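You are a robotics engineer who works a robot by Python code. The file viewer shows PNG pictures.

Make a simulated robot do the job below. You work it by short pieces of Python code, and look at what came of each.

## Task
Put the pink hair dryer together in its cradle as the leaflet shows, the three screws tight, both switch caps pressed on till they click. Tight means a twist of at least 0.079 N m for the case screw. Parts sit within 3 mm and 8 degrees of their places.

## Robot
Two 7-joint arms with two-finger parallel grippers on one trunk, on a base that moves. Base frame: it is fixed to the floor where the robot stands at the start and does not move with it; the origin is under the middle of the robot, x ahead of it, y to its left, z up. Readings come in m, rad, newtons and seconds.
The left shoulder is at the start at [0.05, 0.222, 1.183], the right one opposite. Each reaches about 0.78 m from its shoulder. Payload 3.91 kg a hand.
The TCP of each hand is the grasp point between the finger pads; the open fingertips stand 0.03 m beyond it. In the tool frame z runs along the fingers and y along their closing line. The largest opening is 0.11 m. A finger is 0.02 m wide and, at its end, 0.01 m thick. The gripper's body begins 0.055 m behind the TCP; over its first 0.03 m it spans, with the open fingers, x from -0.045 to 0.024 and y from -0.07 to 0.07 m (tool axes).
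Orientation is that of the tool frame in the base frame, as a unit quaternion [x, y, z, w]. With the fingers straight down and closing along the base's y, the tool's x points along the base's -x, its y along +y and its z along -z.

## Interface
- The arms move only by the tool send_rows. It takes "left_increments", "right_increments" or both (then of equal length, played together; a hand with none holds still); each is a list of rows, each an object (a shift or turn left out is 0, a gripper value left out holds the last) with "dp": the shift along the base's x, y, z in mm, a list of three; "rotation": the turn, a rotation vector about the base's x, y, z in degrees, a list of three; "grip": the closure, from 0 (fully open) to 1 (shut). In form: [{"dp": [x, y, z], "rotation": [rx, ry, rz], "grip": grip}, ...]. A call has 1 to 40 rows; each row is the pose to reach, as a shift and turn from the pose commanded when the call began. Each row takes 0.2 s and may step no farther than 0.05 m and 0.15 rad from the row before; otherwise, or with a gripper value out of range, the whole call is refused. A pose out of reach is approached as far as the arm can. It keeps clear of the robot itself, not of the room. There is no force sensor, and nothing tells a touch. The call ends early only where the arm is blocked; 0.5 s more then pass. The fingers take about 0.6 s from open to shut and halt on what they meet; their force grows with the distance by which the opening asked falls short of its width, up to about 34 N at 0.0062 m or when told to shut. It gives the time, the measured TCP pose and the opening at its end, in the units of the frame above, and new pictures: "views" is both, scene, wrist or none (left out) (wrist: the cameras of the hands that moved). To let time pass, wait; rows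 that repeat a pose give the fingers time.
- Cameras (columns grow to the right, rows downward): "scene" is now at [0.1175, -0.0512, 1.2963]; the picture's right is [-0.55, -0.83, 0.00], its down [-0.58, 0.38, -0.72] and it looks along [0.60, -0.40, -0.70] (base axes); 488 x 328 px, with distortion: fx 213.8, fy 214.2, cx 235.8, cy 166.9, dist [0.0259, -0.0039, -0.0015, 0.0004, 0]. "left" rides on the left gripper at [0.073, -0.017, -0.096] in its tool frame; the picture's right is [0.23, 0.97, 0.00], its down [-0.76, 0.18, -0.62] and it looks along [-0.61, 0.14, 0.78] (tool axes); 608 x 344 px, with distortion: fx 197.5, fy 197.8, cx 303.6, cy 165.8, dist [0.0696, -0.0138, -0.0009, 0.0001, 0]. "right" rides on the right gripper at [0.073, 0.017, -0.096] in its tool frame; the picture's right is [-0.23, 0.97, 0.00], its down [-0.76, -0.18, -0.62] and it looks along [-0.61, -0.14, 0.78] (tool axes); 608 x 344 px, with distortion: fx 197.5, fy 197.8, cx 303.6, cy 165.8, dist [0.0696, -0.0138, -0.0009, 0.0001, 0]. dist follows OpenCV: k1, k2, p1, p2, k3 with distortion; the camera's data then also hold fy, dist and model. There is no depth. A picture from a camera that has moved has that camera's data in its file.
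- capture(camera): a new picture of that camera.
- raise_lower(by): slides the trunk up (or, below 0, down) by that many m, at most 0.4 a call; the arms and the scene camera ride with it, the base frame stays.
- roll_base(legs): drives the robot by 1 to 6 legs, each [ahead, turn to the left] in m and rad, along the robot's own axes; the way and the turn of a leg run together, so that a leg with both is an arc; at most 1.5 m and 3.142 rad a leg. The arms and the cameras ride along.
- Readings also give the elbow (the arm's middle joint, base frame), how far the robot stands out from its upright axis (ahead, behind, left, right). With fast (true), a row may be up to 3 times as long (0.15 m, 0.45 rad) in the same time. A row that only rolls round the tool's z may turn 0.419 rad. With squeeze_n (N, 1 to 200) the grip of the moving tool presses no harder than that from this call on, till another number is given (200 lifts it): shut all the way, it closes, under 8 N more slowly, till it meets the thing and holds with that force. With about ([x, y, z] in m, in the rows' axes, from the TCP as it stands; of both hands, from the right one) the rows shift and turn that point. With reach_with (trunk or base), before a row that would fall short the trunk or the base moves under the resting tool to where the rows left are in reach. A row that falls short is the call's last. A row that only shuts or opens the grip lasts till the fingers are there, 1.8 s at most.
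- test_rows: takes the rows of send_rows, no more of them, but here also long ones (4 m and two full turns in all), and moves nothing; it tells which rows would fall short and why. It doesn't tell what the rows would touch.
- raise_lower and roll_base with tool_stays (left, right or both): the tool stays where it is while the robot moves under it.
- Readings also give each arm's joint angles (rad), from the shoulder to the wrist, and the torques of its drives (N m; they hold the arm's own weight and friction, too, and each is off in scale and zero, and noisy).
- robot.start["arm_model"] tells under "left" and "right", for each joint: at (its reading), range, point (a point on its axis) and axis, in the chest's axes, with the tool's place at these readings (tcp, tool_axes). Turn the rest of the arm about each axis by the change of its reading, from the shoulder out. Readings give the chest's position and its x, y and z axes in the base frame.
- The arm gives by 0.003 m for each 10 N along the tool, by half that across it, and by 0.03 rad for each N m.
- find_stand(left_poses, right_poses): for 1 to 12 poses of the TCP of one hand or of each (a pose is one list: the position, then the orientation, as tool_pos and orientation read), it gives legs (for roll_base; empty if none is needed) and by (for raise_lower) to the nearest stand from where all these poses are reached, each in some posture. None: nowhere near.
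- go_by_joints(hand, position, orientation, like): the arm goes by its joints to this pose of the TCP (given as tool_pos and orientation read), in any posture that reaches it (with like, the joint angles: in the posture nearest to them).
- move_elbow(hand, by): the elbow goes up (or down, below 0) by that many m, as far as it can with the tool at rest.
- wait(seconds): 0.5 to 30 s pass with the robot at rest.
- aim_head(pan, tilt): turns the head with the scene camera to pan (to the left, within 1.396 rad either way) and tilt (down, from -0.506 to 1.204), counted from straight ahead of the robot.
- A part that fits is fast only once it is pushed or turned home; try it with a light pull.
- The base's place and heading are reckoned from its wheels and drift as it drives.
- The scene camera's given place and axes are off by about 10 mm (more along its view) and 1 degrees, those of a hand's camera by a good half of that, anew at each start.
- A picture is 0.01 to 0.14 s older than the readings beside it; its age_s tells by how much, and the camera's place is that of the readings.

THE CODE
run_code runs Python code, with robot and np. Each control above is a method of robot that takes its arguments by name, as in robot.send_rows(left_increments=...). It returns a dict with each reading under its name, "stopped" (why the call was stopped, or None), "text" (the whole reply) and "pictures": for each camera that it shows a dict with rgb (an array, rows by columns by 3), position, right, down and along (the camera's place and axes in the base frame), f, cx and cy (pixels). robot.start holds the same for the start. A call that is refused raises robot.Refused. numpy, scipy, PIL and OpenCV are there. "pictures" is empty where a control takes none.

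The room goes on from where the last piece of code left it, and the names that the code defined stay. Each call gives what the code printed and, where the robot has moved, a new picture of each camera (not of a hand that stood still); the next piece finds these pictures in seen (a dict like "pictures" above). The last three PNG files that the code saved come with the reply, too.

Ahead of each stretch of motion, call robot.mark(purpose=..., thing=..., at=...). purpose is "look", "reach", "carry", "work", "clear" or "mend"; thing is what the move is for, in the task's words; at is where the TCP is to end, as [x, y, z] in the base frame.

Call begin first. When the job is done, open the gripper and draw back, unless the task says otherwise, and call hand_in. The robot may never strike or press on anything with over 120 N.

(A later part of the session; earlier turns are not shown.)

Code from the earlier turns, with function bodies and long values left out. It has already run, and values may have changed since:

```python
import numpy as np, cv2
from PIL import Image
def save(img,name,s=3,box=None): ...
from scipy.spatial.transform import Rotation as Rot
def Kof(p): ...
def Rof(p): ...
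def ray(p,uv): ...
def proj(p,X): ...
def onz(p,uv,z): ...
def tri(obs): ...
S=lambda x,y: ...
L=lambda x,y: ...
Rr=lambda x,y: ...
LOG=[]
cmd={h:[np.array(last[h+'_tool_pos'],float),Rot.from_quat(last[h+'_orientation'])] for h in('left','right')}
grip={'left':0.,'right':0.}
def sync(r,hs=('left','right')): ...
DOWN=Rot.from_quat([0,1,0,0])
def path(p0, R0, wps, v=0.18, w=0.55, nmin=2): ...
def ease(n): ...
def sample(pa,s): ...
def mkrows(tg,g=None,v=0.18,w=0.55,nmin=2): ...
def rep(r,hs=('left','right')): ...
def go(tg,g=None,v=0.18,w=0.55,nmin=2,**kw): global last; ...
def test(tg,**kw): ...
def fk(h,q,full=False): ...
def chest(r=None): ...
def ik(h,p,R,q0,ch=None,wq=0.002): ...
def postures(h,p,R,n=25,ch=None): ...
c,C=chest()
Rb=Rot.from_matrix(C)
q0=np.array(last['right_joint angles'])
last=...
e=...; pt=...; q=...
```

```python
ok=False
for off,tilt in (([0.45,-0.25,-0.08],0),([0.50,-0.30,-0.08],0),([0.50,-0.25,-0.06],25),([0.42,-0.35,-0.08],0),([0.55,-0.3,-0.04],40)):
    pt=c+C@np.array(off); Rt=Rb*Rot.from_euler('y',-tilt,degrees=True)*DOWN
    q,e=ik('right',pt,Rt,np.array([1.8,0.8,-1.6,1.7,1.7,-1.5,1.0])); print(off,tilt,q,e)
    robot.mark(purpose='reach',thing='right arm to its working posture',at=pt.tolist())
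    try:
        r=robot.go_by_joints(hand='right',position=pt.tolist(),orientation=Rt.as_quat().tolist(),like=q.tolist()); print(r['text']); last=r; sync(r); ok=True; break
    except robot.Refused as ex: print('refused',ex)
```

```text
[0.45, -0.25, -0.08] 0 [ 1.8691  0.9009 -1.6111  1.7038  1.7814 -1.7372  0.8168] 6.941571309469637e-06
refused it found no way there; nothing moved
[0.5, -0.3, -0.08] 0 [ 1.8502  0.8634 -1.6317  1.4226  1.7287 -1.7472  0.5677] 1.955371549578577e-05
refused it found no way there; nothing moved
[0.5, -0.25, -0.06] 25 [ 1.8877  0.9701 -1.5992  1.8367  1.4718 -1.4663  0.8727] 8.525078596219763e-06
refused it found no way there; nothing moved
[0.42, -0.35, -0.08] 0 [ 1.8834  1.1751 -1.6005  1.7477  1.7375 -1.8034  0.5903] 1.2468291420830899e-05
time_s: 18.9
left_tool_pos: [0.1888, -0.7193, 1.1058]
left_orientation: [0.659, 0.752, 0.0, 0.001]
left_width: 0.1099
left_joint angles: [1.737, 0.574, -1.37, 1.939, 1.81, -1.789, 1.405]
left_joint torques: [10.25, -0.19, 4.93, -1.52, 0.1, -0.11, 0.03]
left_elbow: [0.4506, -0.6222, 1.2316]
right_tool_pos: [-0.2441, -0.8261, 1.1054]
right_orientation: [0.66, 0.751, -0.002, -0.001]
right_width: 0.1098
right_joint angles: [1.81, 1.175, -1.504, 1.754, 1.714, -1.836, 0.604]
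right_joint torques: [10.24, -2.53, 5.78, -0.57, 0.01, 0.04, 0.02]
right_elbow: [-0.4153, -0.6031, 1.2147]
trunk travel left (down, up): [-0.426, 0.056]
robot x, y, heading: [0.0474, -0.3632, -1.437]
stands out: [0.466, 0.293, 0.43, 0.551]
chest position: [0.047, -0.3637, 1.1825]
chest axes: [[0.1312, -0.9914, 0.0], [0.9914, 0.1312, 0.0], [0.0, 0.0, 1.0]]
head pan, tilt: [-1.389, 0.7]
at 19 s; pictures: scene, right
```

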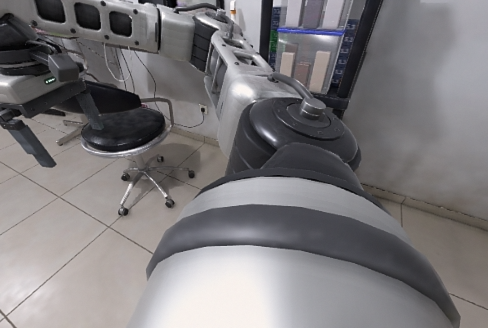

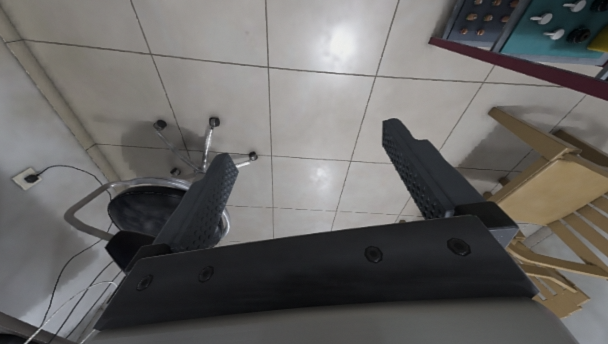

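```python
robot.mark(purpose='reach',thing='face the hair dryer cradle',at=[0.40,-0.78,1.105])
r=robot.roll_base(legs=[[0,1.262]]); last=r; sync(r)
r=robot.aim_head(pan=0.0,tilt=0.75); print(r['text']); last=r; sync(r)
save(r['pictures']['scene']['rgb'],'a.png',3)
```

```text
time_s: 24.4
left_tool_pos: [0.4292, -0.3345, 1.1062]
left_orientation: [0.086, 0.996, 0.0, -0.001]
left_width: 0.1099
left_joint angles: [1.735, 0.574, -1.37, 1.941, 1.81, -1.787, 1.407]
left_joint torques: [10.01, -0.42, 4.91, -1.54, 0.08, -0.1, 0.02]
left_elbow: [0.41, -0.0524, 1.2299]
right_tool_pos: [0.3997, -0.7791, 1.1039]
right_orientation: [0.088, 0.996, -0.002, 0.0]
right_width: 0.1098
right_joint angles: [1.808, 1.173, -1.503, 1.752, 1.714, -1.838, 0.604]
right_joint torques: [10.46, -2.09, 5.87, -0.87, 0.0, -0.01, 0.03]
right_elbow: [0.1394, -0.8775, 1.2158]
trunk travel left (down, up): [-0.425, 0.057]
robot x, y, heading: [0.048, -0.3637, -0.172]
stands out: [0.467, 0.293, 0.43, 0.551]
chest position: [0.046, -0.363, 1.1826]
chest axes: [[0.9852, -0.1713, 0.0], [0.1713, 0.9852, 0.0], [0.0, 0.0, 1.0]]
head pan, tilt: [-0.002, 0.75]
at 24 s; pictures: scene, right, left, a.png
```

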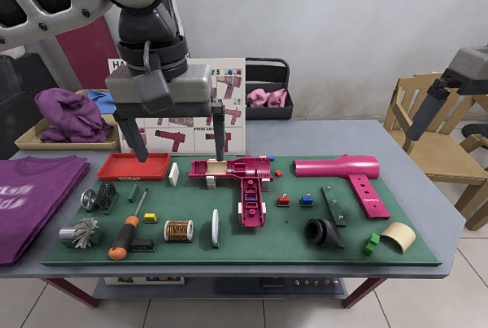

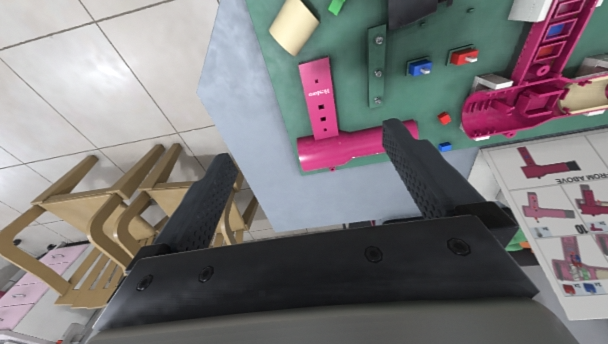

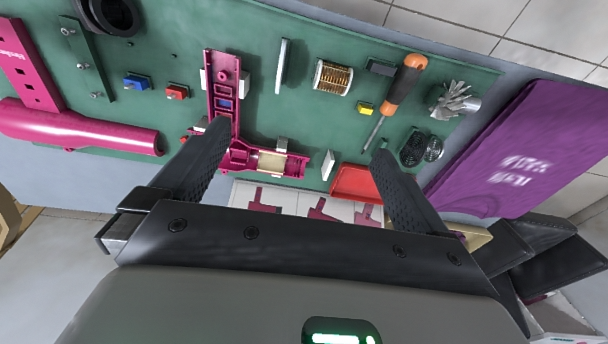

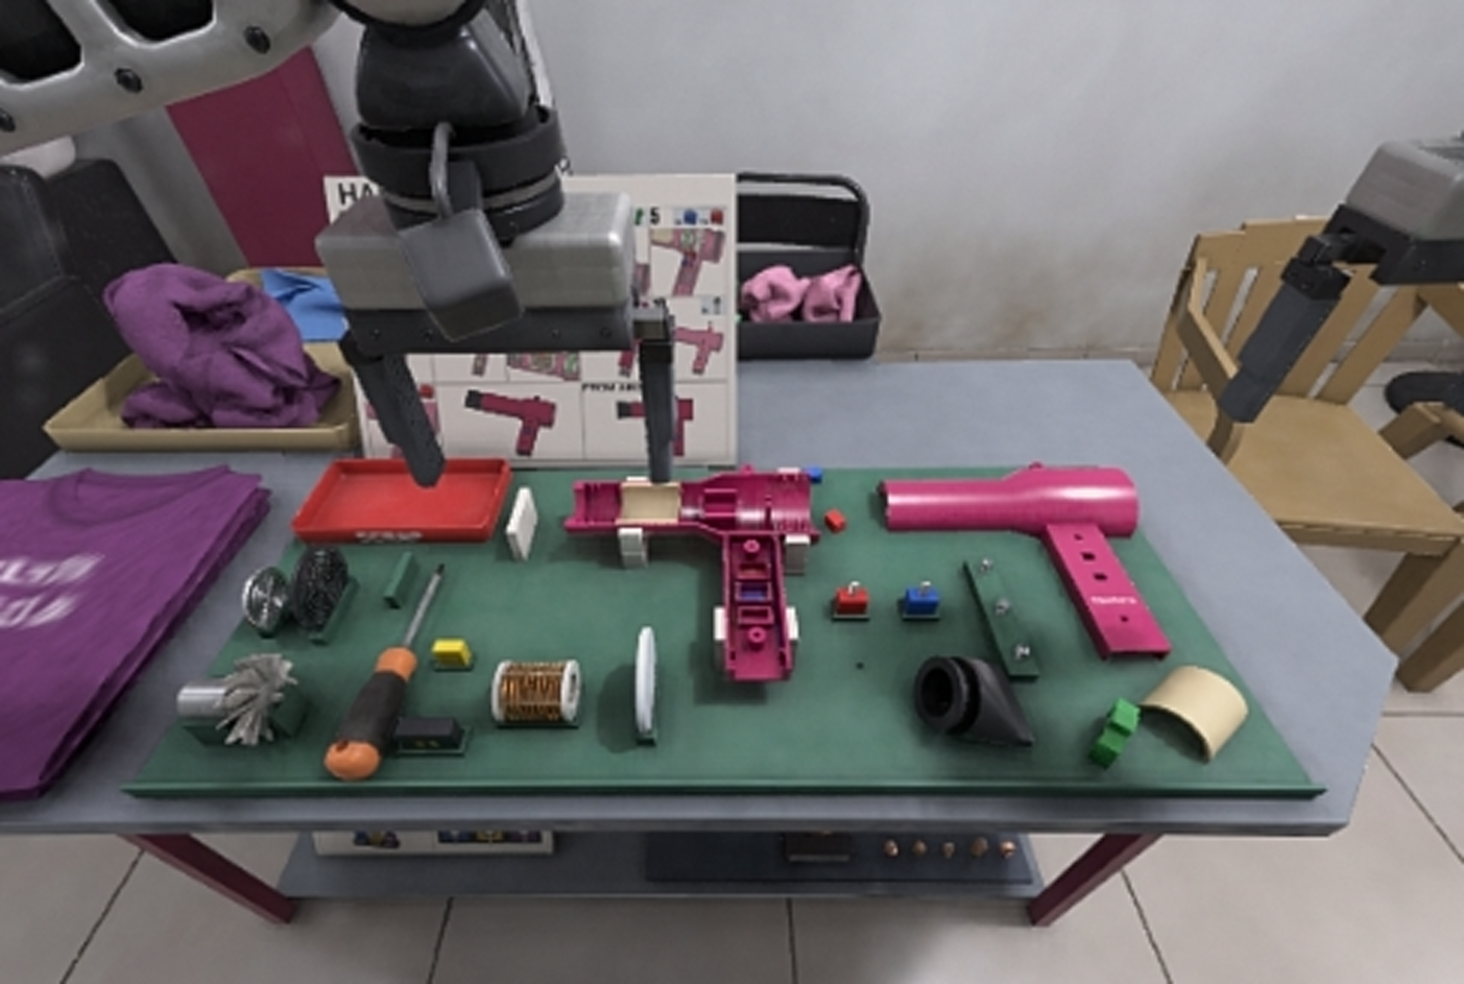

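```python
W0=np.array([0.047,-0.3635,0]); WR=Rot.from_euler('z',-0.1745)
def toW(p): return WR.inv().apply(np.array(p,float)-W0)
def toB(p): return WR.apply(np.array(p,float))+W0
def picW(p):
    q=dict(p); q['position']=toW(p['position'])
    for k in('right','down','along'): q[k]=WR.inv().apply(np.array(p[k]))
    return q
def poseW(r,h): return toW(r[h+'_tool_pos']),WR.inv()*Rot.from_quat(r[h+'_orientation'])
PICS=[]
def keep(r,tag,cams=None):
    out={}
    for k,p in r['pictures'].items():
        if cams and k not in cams: continue
        q=picW(p); q['cam']=k; q['tag']=tag; q['id']=len(PICS)
        if k!='scene':
            q['tool']=poseW(r,k); q['cmd']=(toW(cmd[k][0]),WR.inv()*cmd[k][1]); q['q']=np.array(r[k+'_joint angles']); q['w']=r[k+'_width']
        PICS.append(q); out[k]=q
    return out
def snap(cam,tag=''):
    r=robot.capture(camera=cam); q=keep(r,tag)[cam]; print('pic',q['id'],cam,tag); return q
sc=snap('scene','start');pl=snap('left','start');pr=snap('right','start')
T3=lambda x,y:((x+.5)/3-.5,(y+.5)/3-.5)
print(tri([(sc,T3(736,465)),(pr,(479,148)),(pl,(235,180))]))
print(onz(sc,T3(736,465),0.85),onz(sc,T3(362,455),0.85))
print(tri([(sc,T3(736,175)),(pr,(572,325))]))
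print(tri([(sc,T3(757,636)),(pl,(223,75))]),tri([(sc,T3(752,545)),(pr,(543,71))]))
print(poseW(last,'left')[0],poseW(last,'right')[0],sc['position'])
save(pl['rgb'],'a.png',4,(120,0,500,230)); save(pr['rgb'],'b.png',4,(260,0,608,344))
```

```text
pic 0 scene start
Traceback (most recent call last):
  File "code12", line 22, in <module>
    sc=snap('scene','start');pl=snap('left','start');pr=snap('right','start')
                                ~~~~^^^^^^^^^^^^^^^^
  File "code12", line 21, in snap
    r=robot.capture(camera=cam); q=keep(r,tag)[cam]; print('pic',q['id'],cam,tag); return q
                                   ~~~~^^^^^^^
  File "code12", line 17, in keep
    q['tool']=poseW(r,k); q['cmd']=(toW(cmd[k][0]),WR.inv()*cmd[k][1]); q['q']=np.array(r[k+'_joint angles']); q['w']=r[k+'_width']
              ~~~~~^^^^^
  File "code12", line 9, in poseW
    def poseW(r,h): return toW(r[h+'_tool_pos']),WR.inv()*Rot.from_quat(r[h+'_orientation'])
                               ~^^^^^^^^^^^^^^^
KeyError: 'left_tool_pos'
at 24 s; pictures: none, as the robot has not moved
```

```python
r=robot.capture(camera='left'); print(r.keys(), r['text'])
def keep(r,tag,cams=None):
    out={}
    for k,p in r['pictures'].items():
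        if cams and k not in cams: continue
        q=picW(p); q['cam']=k; q['tag']=tag; q['id']=len(PICS)
        if k!='scene':
            rr=r if k+'_tool_pos' in r else last
            q['tool']=poseW(rr,k); q['cmd']=(toW(cmd[k][0]),WR.inv()*cmd[k][1]); q['q']=np.array(rr[k+'_joint angles']); q['w']=rr[k+'_width']
        PICS.append(q); out[k]=q
    return out
pl=snap('left','start');pr=snap('right','start'); sc=PICS[0]
T3=lambda x,y:((x+.5)/3-.5,(y+.5)/3-.5)
print(tri([(sc,T3(736,465)),(pr,(479,148)),(pl,(235,180))]))
print(onz(sc,T3(736,465),0.85),onz(sc,T3(362,455),0.85))
print(tri([(sc,T3(736,175)),(pr,(572,325))]))
print(tri([(sc,T3(757,636)),(pl,(223,75))]),tri([(sc,T3(752,545)),(pr,(543,71))]))
print(poseW(last,'left')[0],poseW(last,'right')[0],sc['position'])
for p in(pl,pr):
    t,R=p['tool']; print(R.inv().apply(p['position']-t)); print(R.inv().as_matrix()@Rof(p))
save(pl['rgb'],'a.png',4,(120,0,500,230)); save(pr['rgb'],'b.png',4,(260,0,608,344))
```

```text
dict_keys(['stopped', 'text', 'taken', 'pictures']) taken
pic 1 left start
pic 2 right start
(array([ 0.6755, -0.0207,  0.8338]), [array([-2.8,  3.1]), array([0.7, 2.7]), array([-4.4,  1.1])])
[ 0.6724 -0.0294  0.85  ] [0.6883 0.3825 0.85  ]
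(array([ 0.8149, -0.0261,  1.0977]), [array([-0. ,  0.6]), array([0.8, 1.4])])
(array([ 0.4103, -0.0266,  0.8933]), [array([-4.1,  3.2]), array([-7.6,  3. ])]) (array([ 0.4977, -0.0372,  0.9032]), [array([0.5, 1.7]), array([1.9, 2.8])])
[0.3714 0.0949 1.1062] [ 0.4195 -0.3481  1.1039] [0.1335 0.0003 1.2982]
[ 0.0725 -0.0165 -0.0962]
[[ 0.2294 -0.7598 -0.6083]
 [ 0.9733  0.1789  0.1439]
 [-0.0005 -0.625   0.7806]]
[ 0.0724  0.0191 -0.0958]
[[-0.2259 -0.7621 -0.6068]
 [ 0.9741 -0.1761 -0.1415]
 [ 0.0009 -0.623   0.7822]]
at 24 s; pictures: a.png, b.png
```

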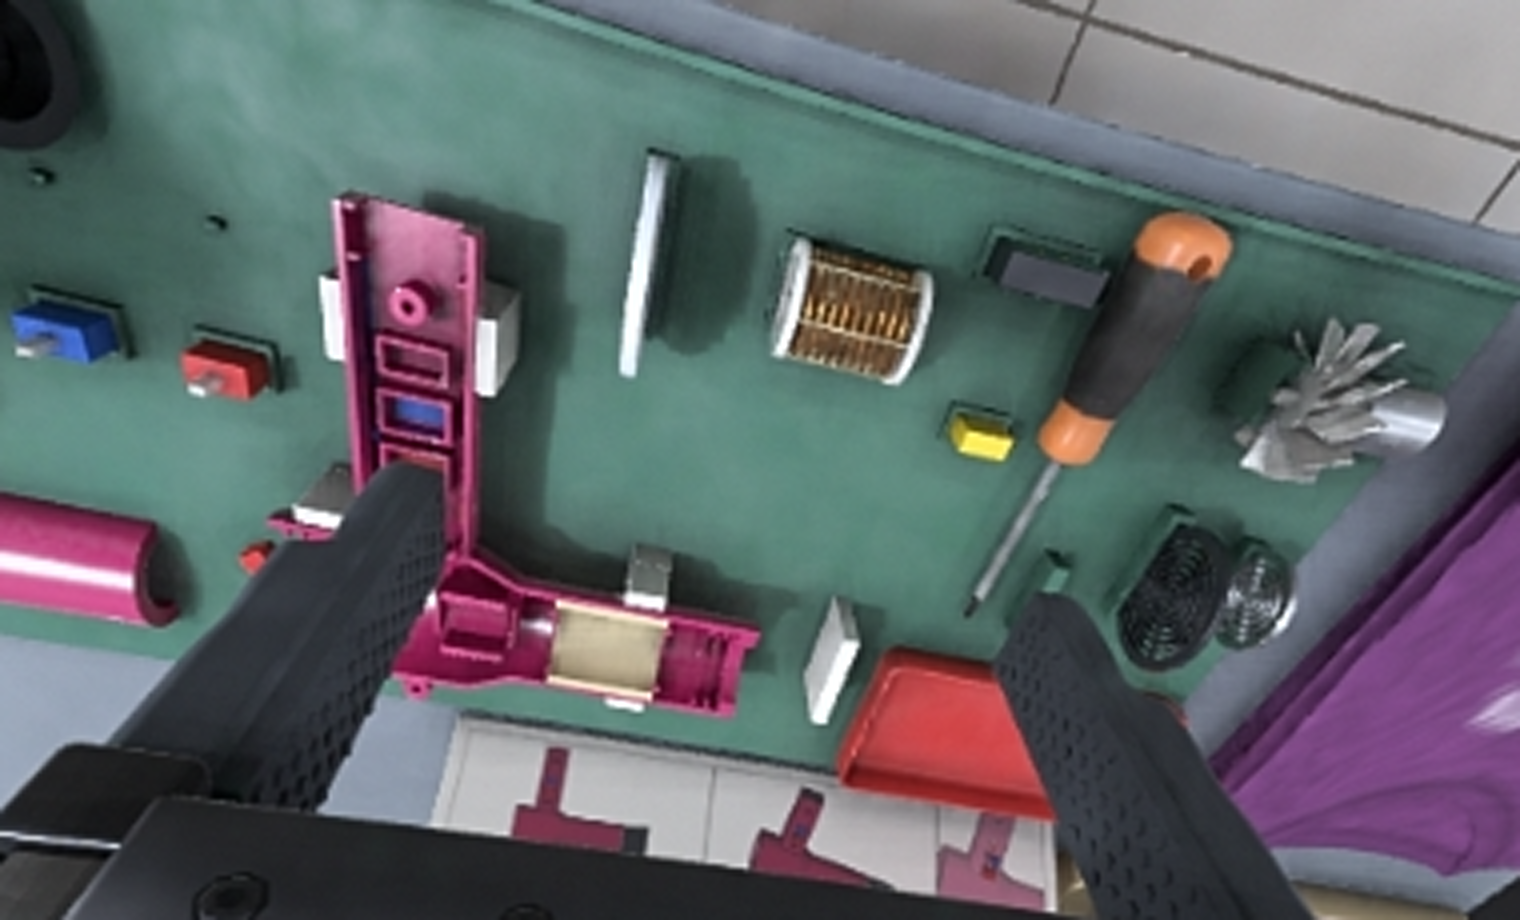

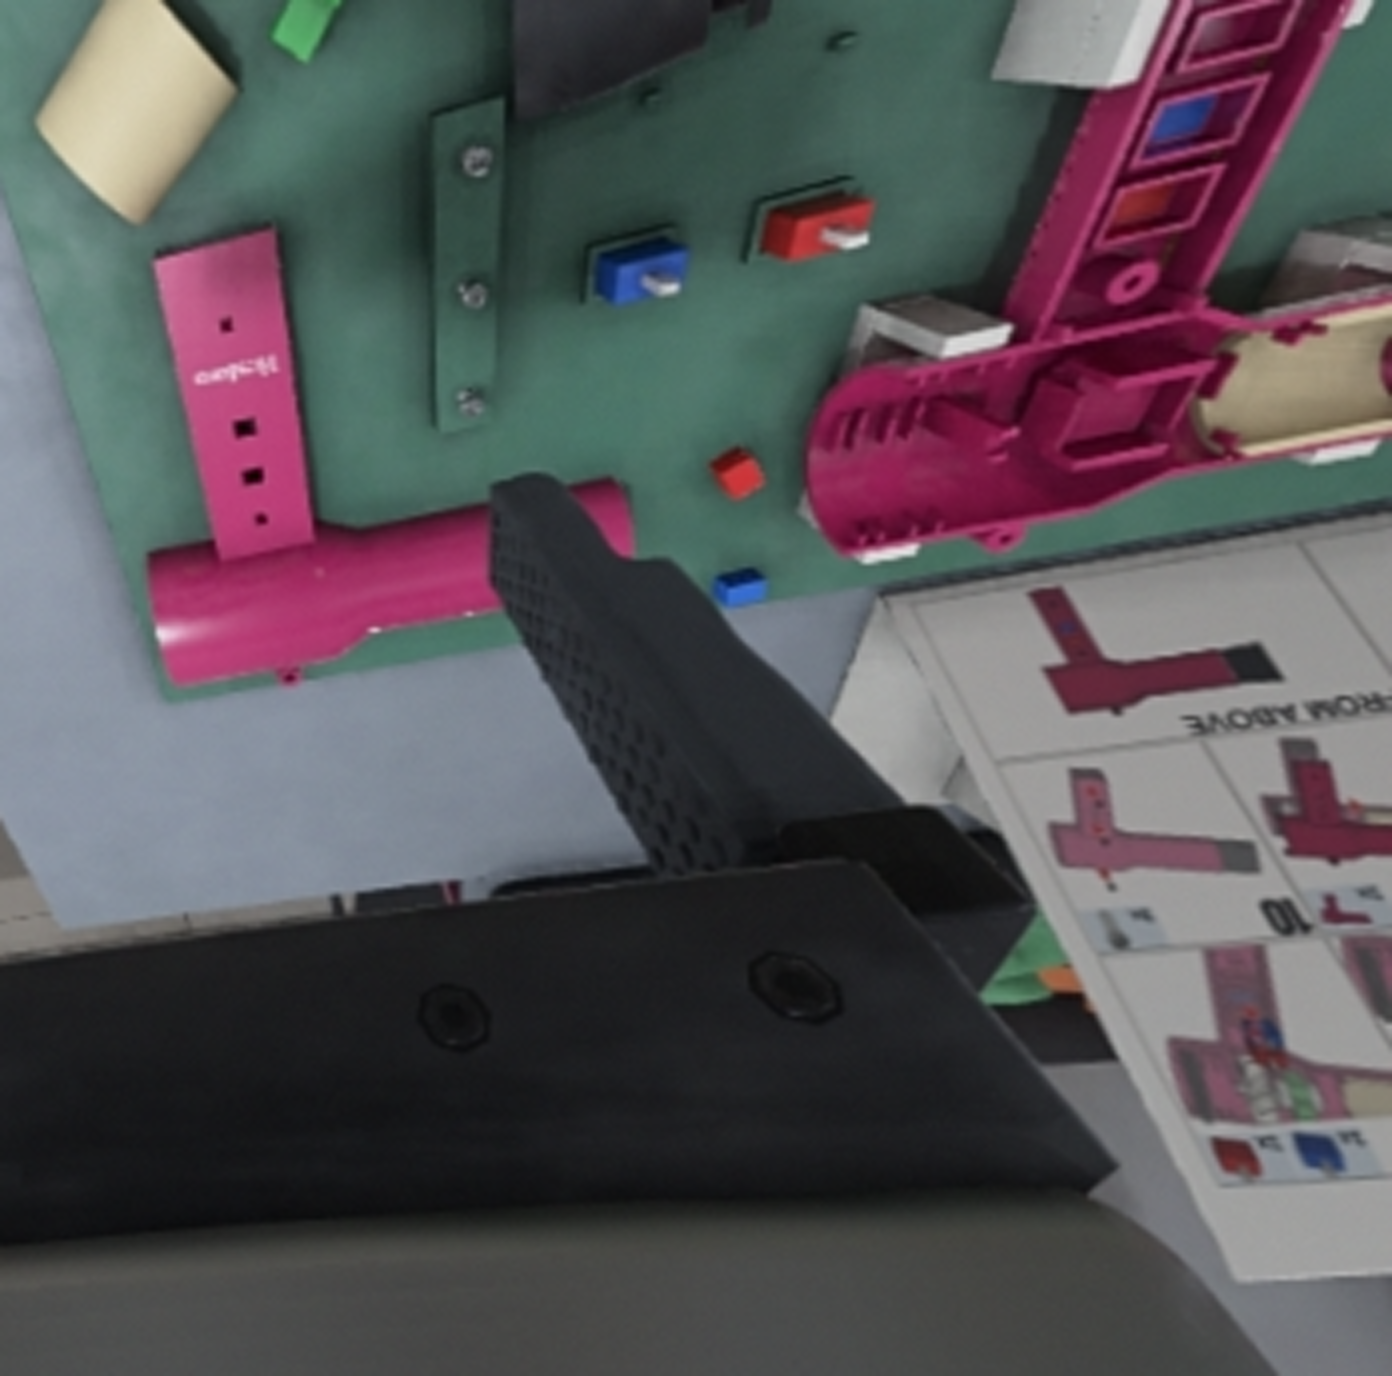

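```python
def ori(yaw=0,tilt=0,roll=0):
    # W frame: tilt = fingers swing toward tool -x (forward at yaw 0); roll = about horizontal tool x; yaw about vertical
    return Rot.from_euler('z',yaw,degrees=True)*Rot.from_euler('x',roll,degrees=True)*Rot.from_euler('y',-tilt,degrees=True)*DOWN
def cw(h): return toW(cmd[h][0]),WR.inv()*cmd[h][1]
def tgB(tg): return {h:[(toB(w[0]),WR*w[1])+tuple(w[2:]) for w in wp] for h,wp in tg.items()}
def repW(r,hs):
    print('t',r['time_s'],'stopped',r['stopped'])
    for h in hs:
        p,R=poseW(r,h); pc,Rc=cw(h)
        print(' ',h,np.round(p,4),'err mm',np.round((p-pc)*1000,1),'deg',np.round(np.degrees((R*Rc.inv()).as_rotvec()),2),'w',r[h+'_width'],'\n    q',r[h+'_joint angles'],'tq',r[h+'_joint torques'])
def mv(tg,g=None,v=0.18,w=0.55,nmin=2,check=True,**kw):
    global last
    tb=tgB(tg); rows=mkrows(tb,g,v,w,nmin)
    if check:
        t=robot.test_rows(**rows)['text']
        if 'short' in t: raise RuntimeError(t)
    r=robot.send_rows(**rows,**kw); last=r
    for h in tb: cmd[h]=[np.array(tb[h][-1][0],float),tb[h][-1][1]]
    if g: grip.update(g)
    repW(r,tuple(tg))
    if r['stopped'] or 'short' in r['text']: print(r['text'])
    return r
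def tst(tg,**kw): print(robot.test_rows(**mkrows(tgB(tg),**kw))['text'])
def mark(purpose,thing,at): robot.mark(purpose=purpose,thing=thing,at=[float(a) for a in toB(at)])
tg={'left':[((0.70,0.185,1.09),ori(0,55))]}
tst(tg)
mark('look','leaflet',(0.70,0.185,1.09))
mv(tg)
l1=snap('left','leaf1')
save(l1['rgb'][::-1,::-1],'a.png',3,(0,120,608,344))
```

```text
every row is in reach
t 27.3 stopped None
  left [0.6986 0.185  1.0903] err mm [-1.4 -0.   0.3] deg [-0.2   0.   -0.06] w 0.1099 
    q [1.557, 0.546, -1.501, 1.269, 0.817, -0.944, 0.944] tq [13.99, 0.12, 5.5, 0.33, -0.56, 0.34, 0.08]
pic 3 left leaf1
at 27 s; pictures: scene, left, a.png
```

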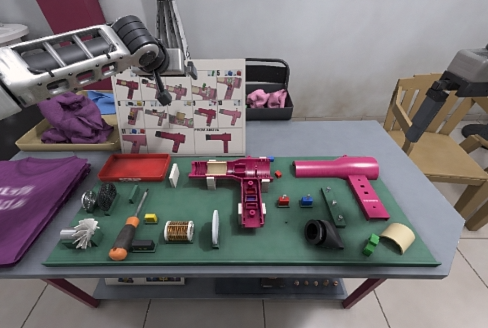

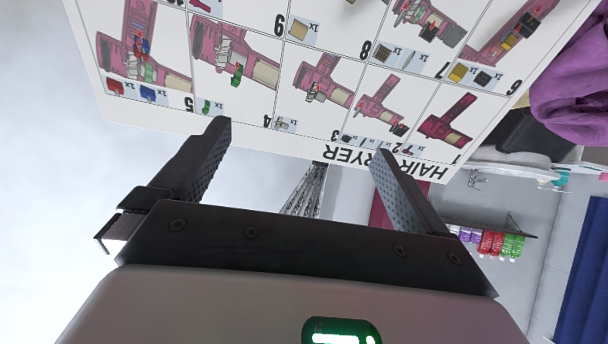

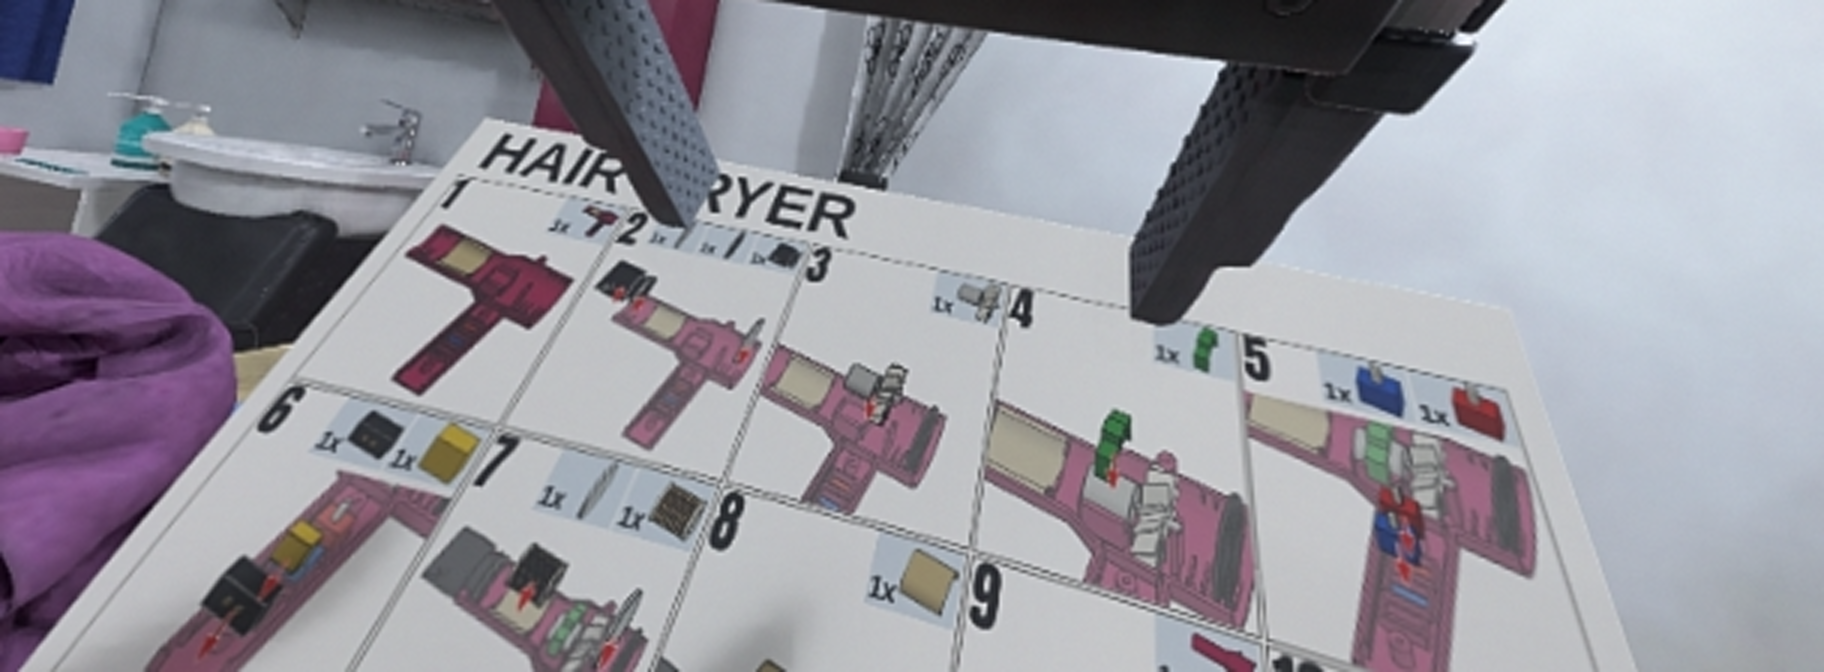

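```python
a=robot.capture(camera='left')['pictures']['left']['rgb'].astype(float); print('noise between captures',np.std(a-l1['rgb']))
def snapN(cam,tag='',n=4):
    q=snap(cam,tag); acc=q['rgb'].astype(float)
    for i in range(n-1): acc+=robot.capture(camera=cam)['pictures'][cam]['rgb']
    q['rgb']=np.clip(np.round(acc/n),0,255).astype(np.uint8); return q
def rectify(p,O,U,V,w,h,res):
    # plane O + a*U + b*V ; image right=U, down=V
    aa,bb=np.meshgrid((np.arange(int(w/res)))*res,(np.arange(int(h/res)))*res)
    X=np.array(O)+aa[...,None]*np.array(U)+bb[...,None]*np.array(V)
    uv=projf(p,X.reshape(-1,3)).reshape(*aa.shape,2).astype(np.float32)
    return cv2.remap(p['rgb'],uv[...,0],uv[...,1],cv2.INTER_CUBIC)
def projf(p,X):
    c=(np.atleast_2d(X)-p['position'])@Rof(p); z=np.where(c[:,2]>1e-3,c[:,2],np.nan); x=c[:,0]/z;y=c[:,1]/z
    k1,k2,p1,p2,k3=p['dist']; r2=x*x+y*y; r2=np.where(r2<4.5,r2,np.nan); f=1+k1*r2+k2*r2*r2
    u=p['f']*(x*f+2*p1*x*y+p2*(r2+2*x*x))+p['cx']; v=p['fy']*(y*f+p1*(r2+2*y*y)+2*p2*x*y)+p['cy']
    return np.nan_to_num(np.stack([u,v],1),nan=-1e4)
sc2=snap('scene','leaf')
F=lambda x,y:(607-((x+.5)/3-.5),343-(120+(y+.5)/3-.5))
print(tri([(l1,F(1510,307)),(sc,T3(736,175)),(pr,(572,325))])); print(tri([(l1,F(487,118)),(sc,T3(325,178))]))
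im=rectify(l1,(0.815,0.39,1.098),(0,-1,0),(-0.47,0,-0.88),0.43,0.17,0.00022); Image.fromarray(im).save('a.png')
mark('look','leaflet',(0.675,0.185,1.005))
mv({'left':[((0.675,0.185,1.005),ori(0,37))]})
l2=snap('left','leaf2')
im=rectify(l2,np.array((0.815,0.39,1.098))+0.1*np.array((-0.47,0,-0.88)),(0,-1,0),(-0.47,0,-0.88),0.43,0.2,0.00022); Image.fromarray(im).save('b.png')
```

```text
noise between captures 2.613017659155601
pic 4 scene leaf
(array([ 0.8308, -0.0205,  1.0927]), [array([-4.9,  1.2]), array([-2.1,  0.7]), array([-3.8,  0.4])])
(array([0.8104, 0.3787, 1.0908]), [array([-4.9,  2.2]), array([-1. ,  1.7])])
t 28.7 stopped None
  left [0.674  0.1861 1.0053] err mm [-1.   1.1  0.3] deg [-0.34 -0.15 -0.16] w 0.1099 
    q [1.496, 0.496, -1.532, 1.159, 1.073, -1.049, 0.78] tq [13.57, 0.14, 5.11, 0.13, -0.4, 0.23, 0.1]
pic 5 left leaf2
at 29 s; pictures: scene, left, a.png, b.png
```

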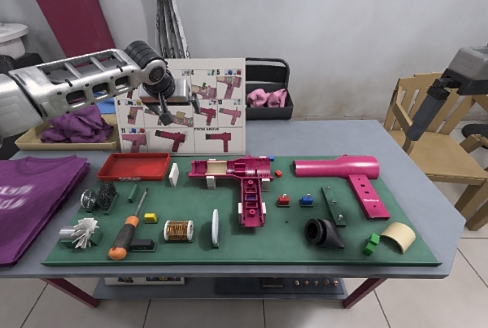

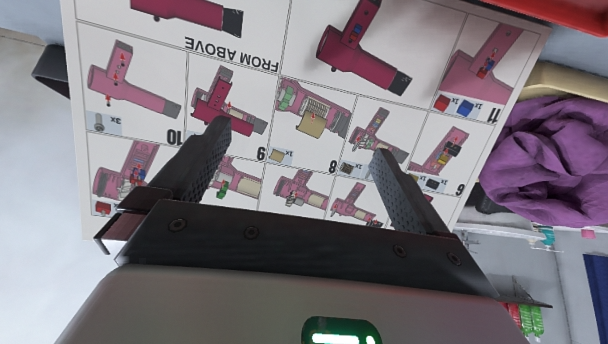

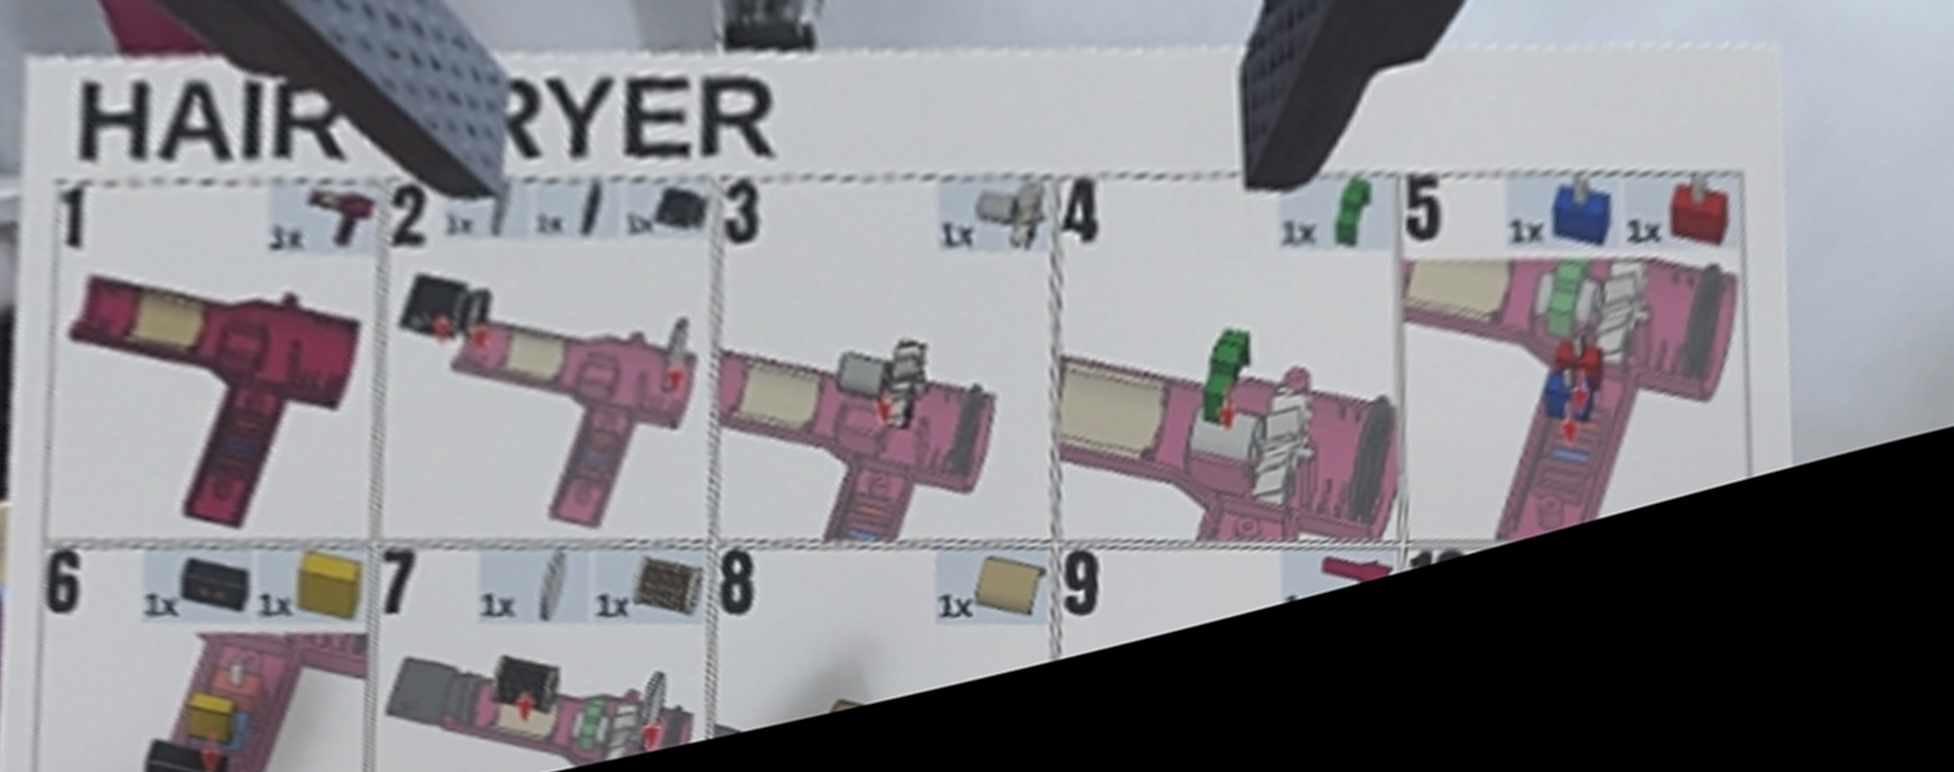

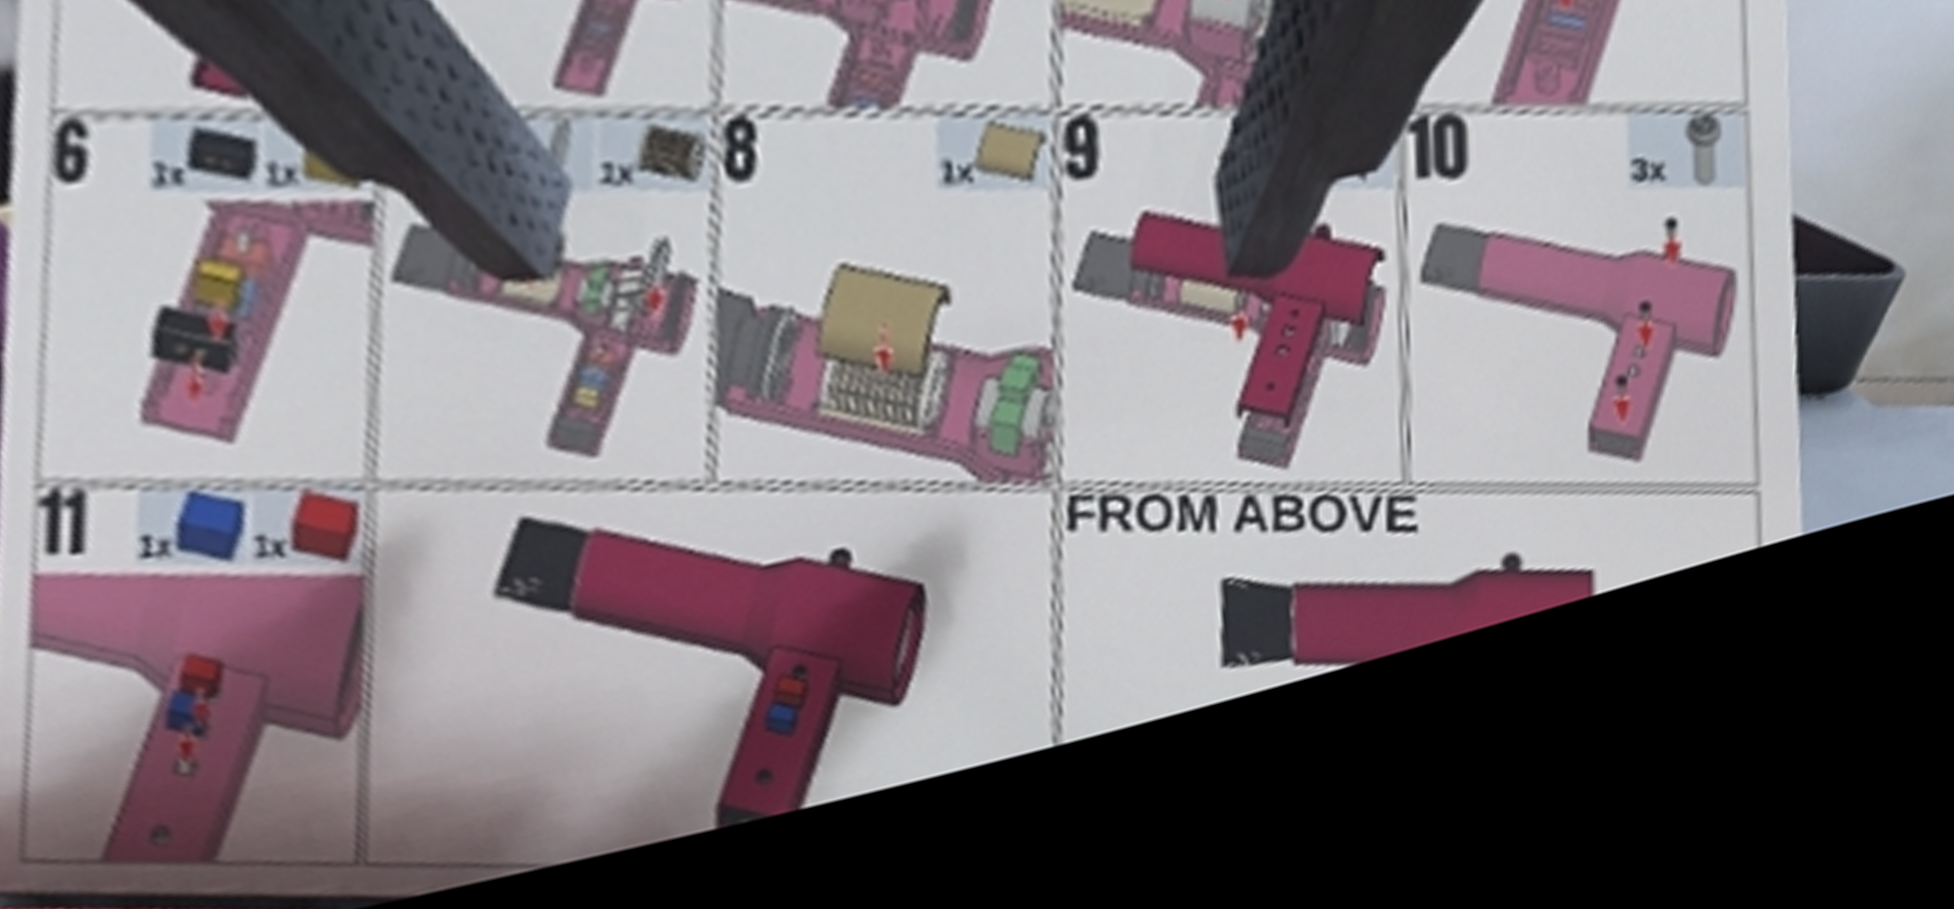

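```python
l2=snapN('left','leaf2',6)
O=np.array((0.815,0.39,1.098));U=np.array((0,-1,0));V=np.array((-0.47,0,-0.88))
a=rectify(l1,O+0.082*U+0.035*V,U,V,0.155,0.135,0.00012); Image.fromarray(a).save('a.png')
b=rectify(l2,O+0.005*U+0.12*V,U,V,0.23,0.09,0.00012); Image.fromarray(b).save('b.png')
```

```text
pic 6 left leaf2
at 29 s; pictures: a.png, b.png
```

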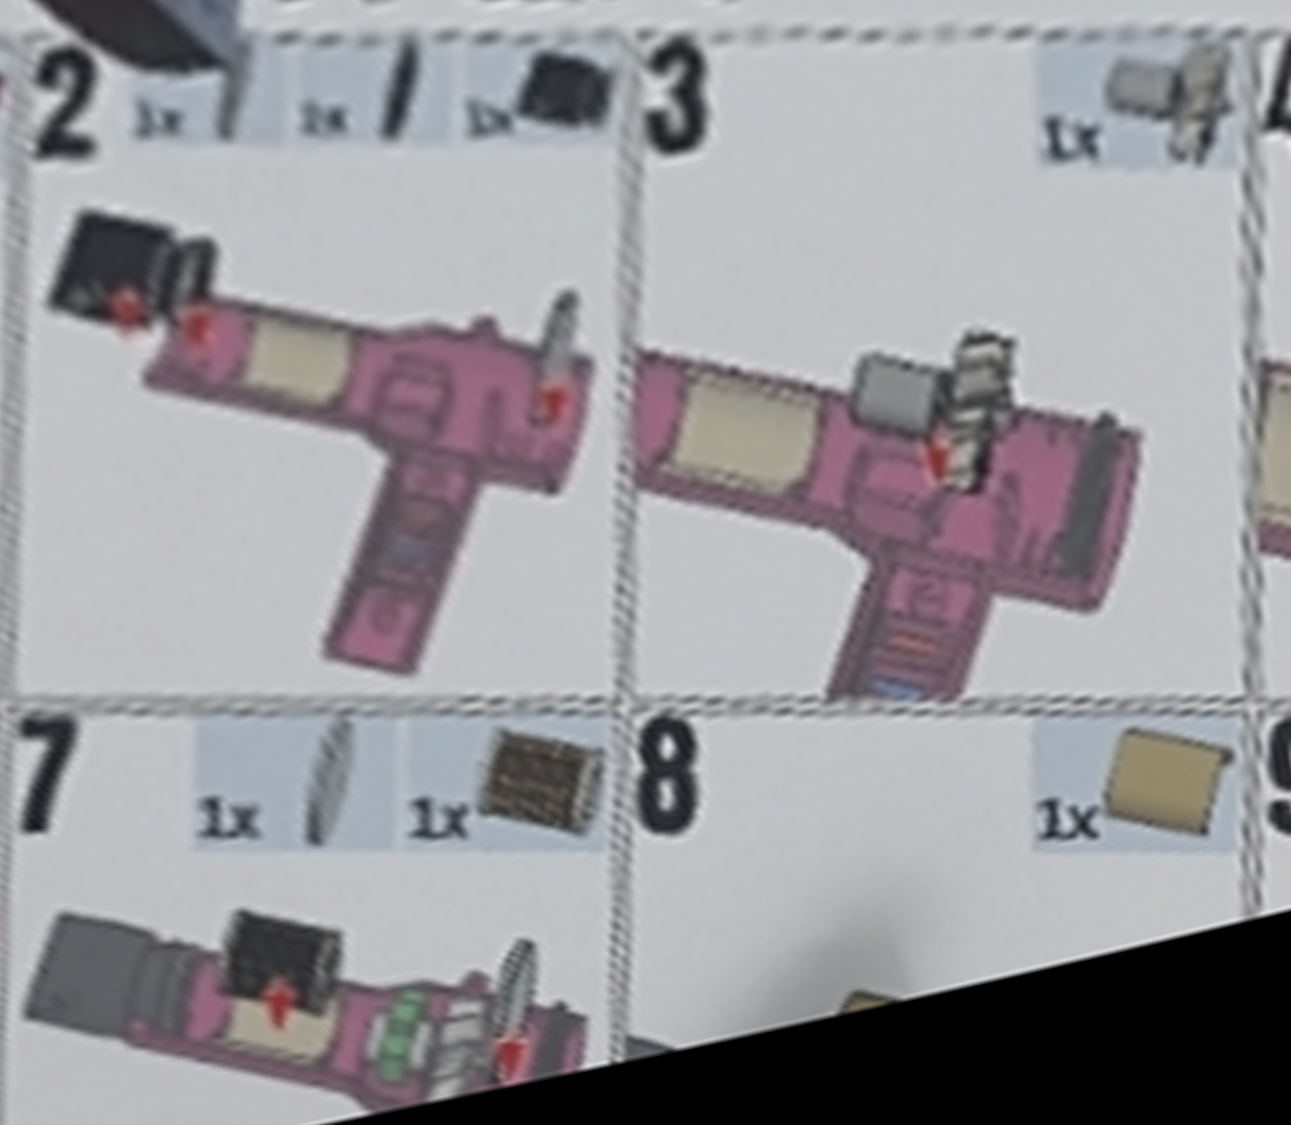

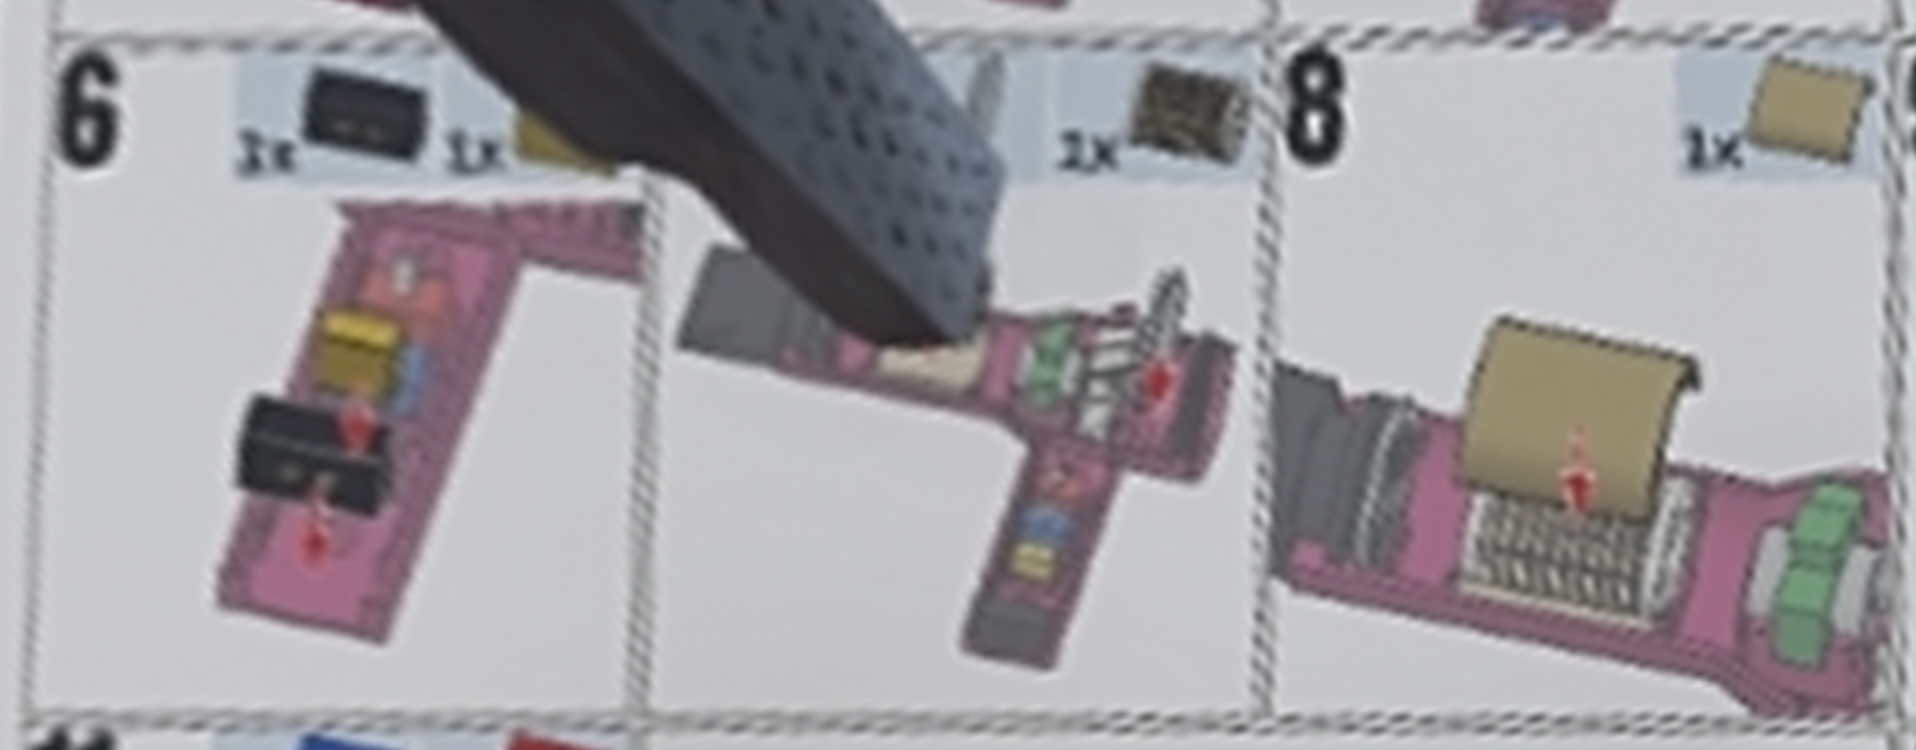

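```python
mark('look','slots of the lower shell',(0.55,0.11,0.975))
mv({'left':[((0.62,0.16,1.01),ori(0,18)),((0.55,0.11,0.975),ori(0,0))],'right':[((0.43,-0.12,0.985),ori(0,0))]})
l3=snapN('left','shell front'); r1=snapN('right','handle')
def show(p,name,box=(0,0,608,215),s=3,flip=True,marks=None,grid=0):
    x0,y0,x1,y1=box; im=cv2.resize(p['rgb'][y0:y1,x0:x1],None,fx=s,fy=s,interpolation=cv2.INTER_CUBIC)
    Image.fromarray(im).save(name)
show(l3,'a.png',(60,0,460,200),4); show(r1,'b.png',(160,0,560,200),4)
```

```text
t 31.0 stopped None
  left [0.5493 0.1107 0.9746] err mm [-0.7  0.7 -0.4] deg [ 0.02 -0.23 -0.1 ] w 0.1099 
    q [1.496, 0.344, -1.501, 1.157, 1.485, -1.581, 0.808] tq [13.81, 0.1, 5.03, -0.28, 0.1, -0.12, 0.0]
  right [ 0.4291 -0.1211  0.985 ] err mm [-0.9 -1.1  0. ] deg [-0.24  0.09 -0.1 ] w 0.1098 
    q [1.59, 0.621, -1.62, 1.808, 1.576, -1.536, 1.189] tq [13.39, 0.21, 6.45, -0.09, 0.02, 0.1, -0.02]
pic 7 left shell front
pic 8 right handle
at 31 s; pictures: scene, right, left, a.png, b.png
```

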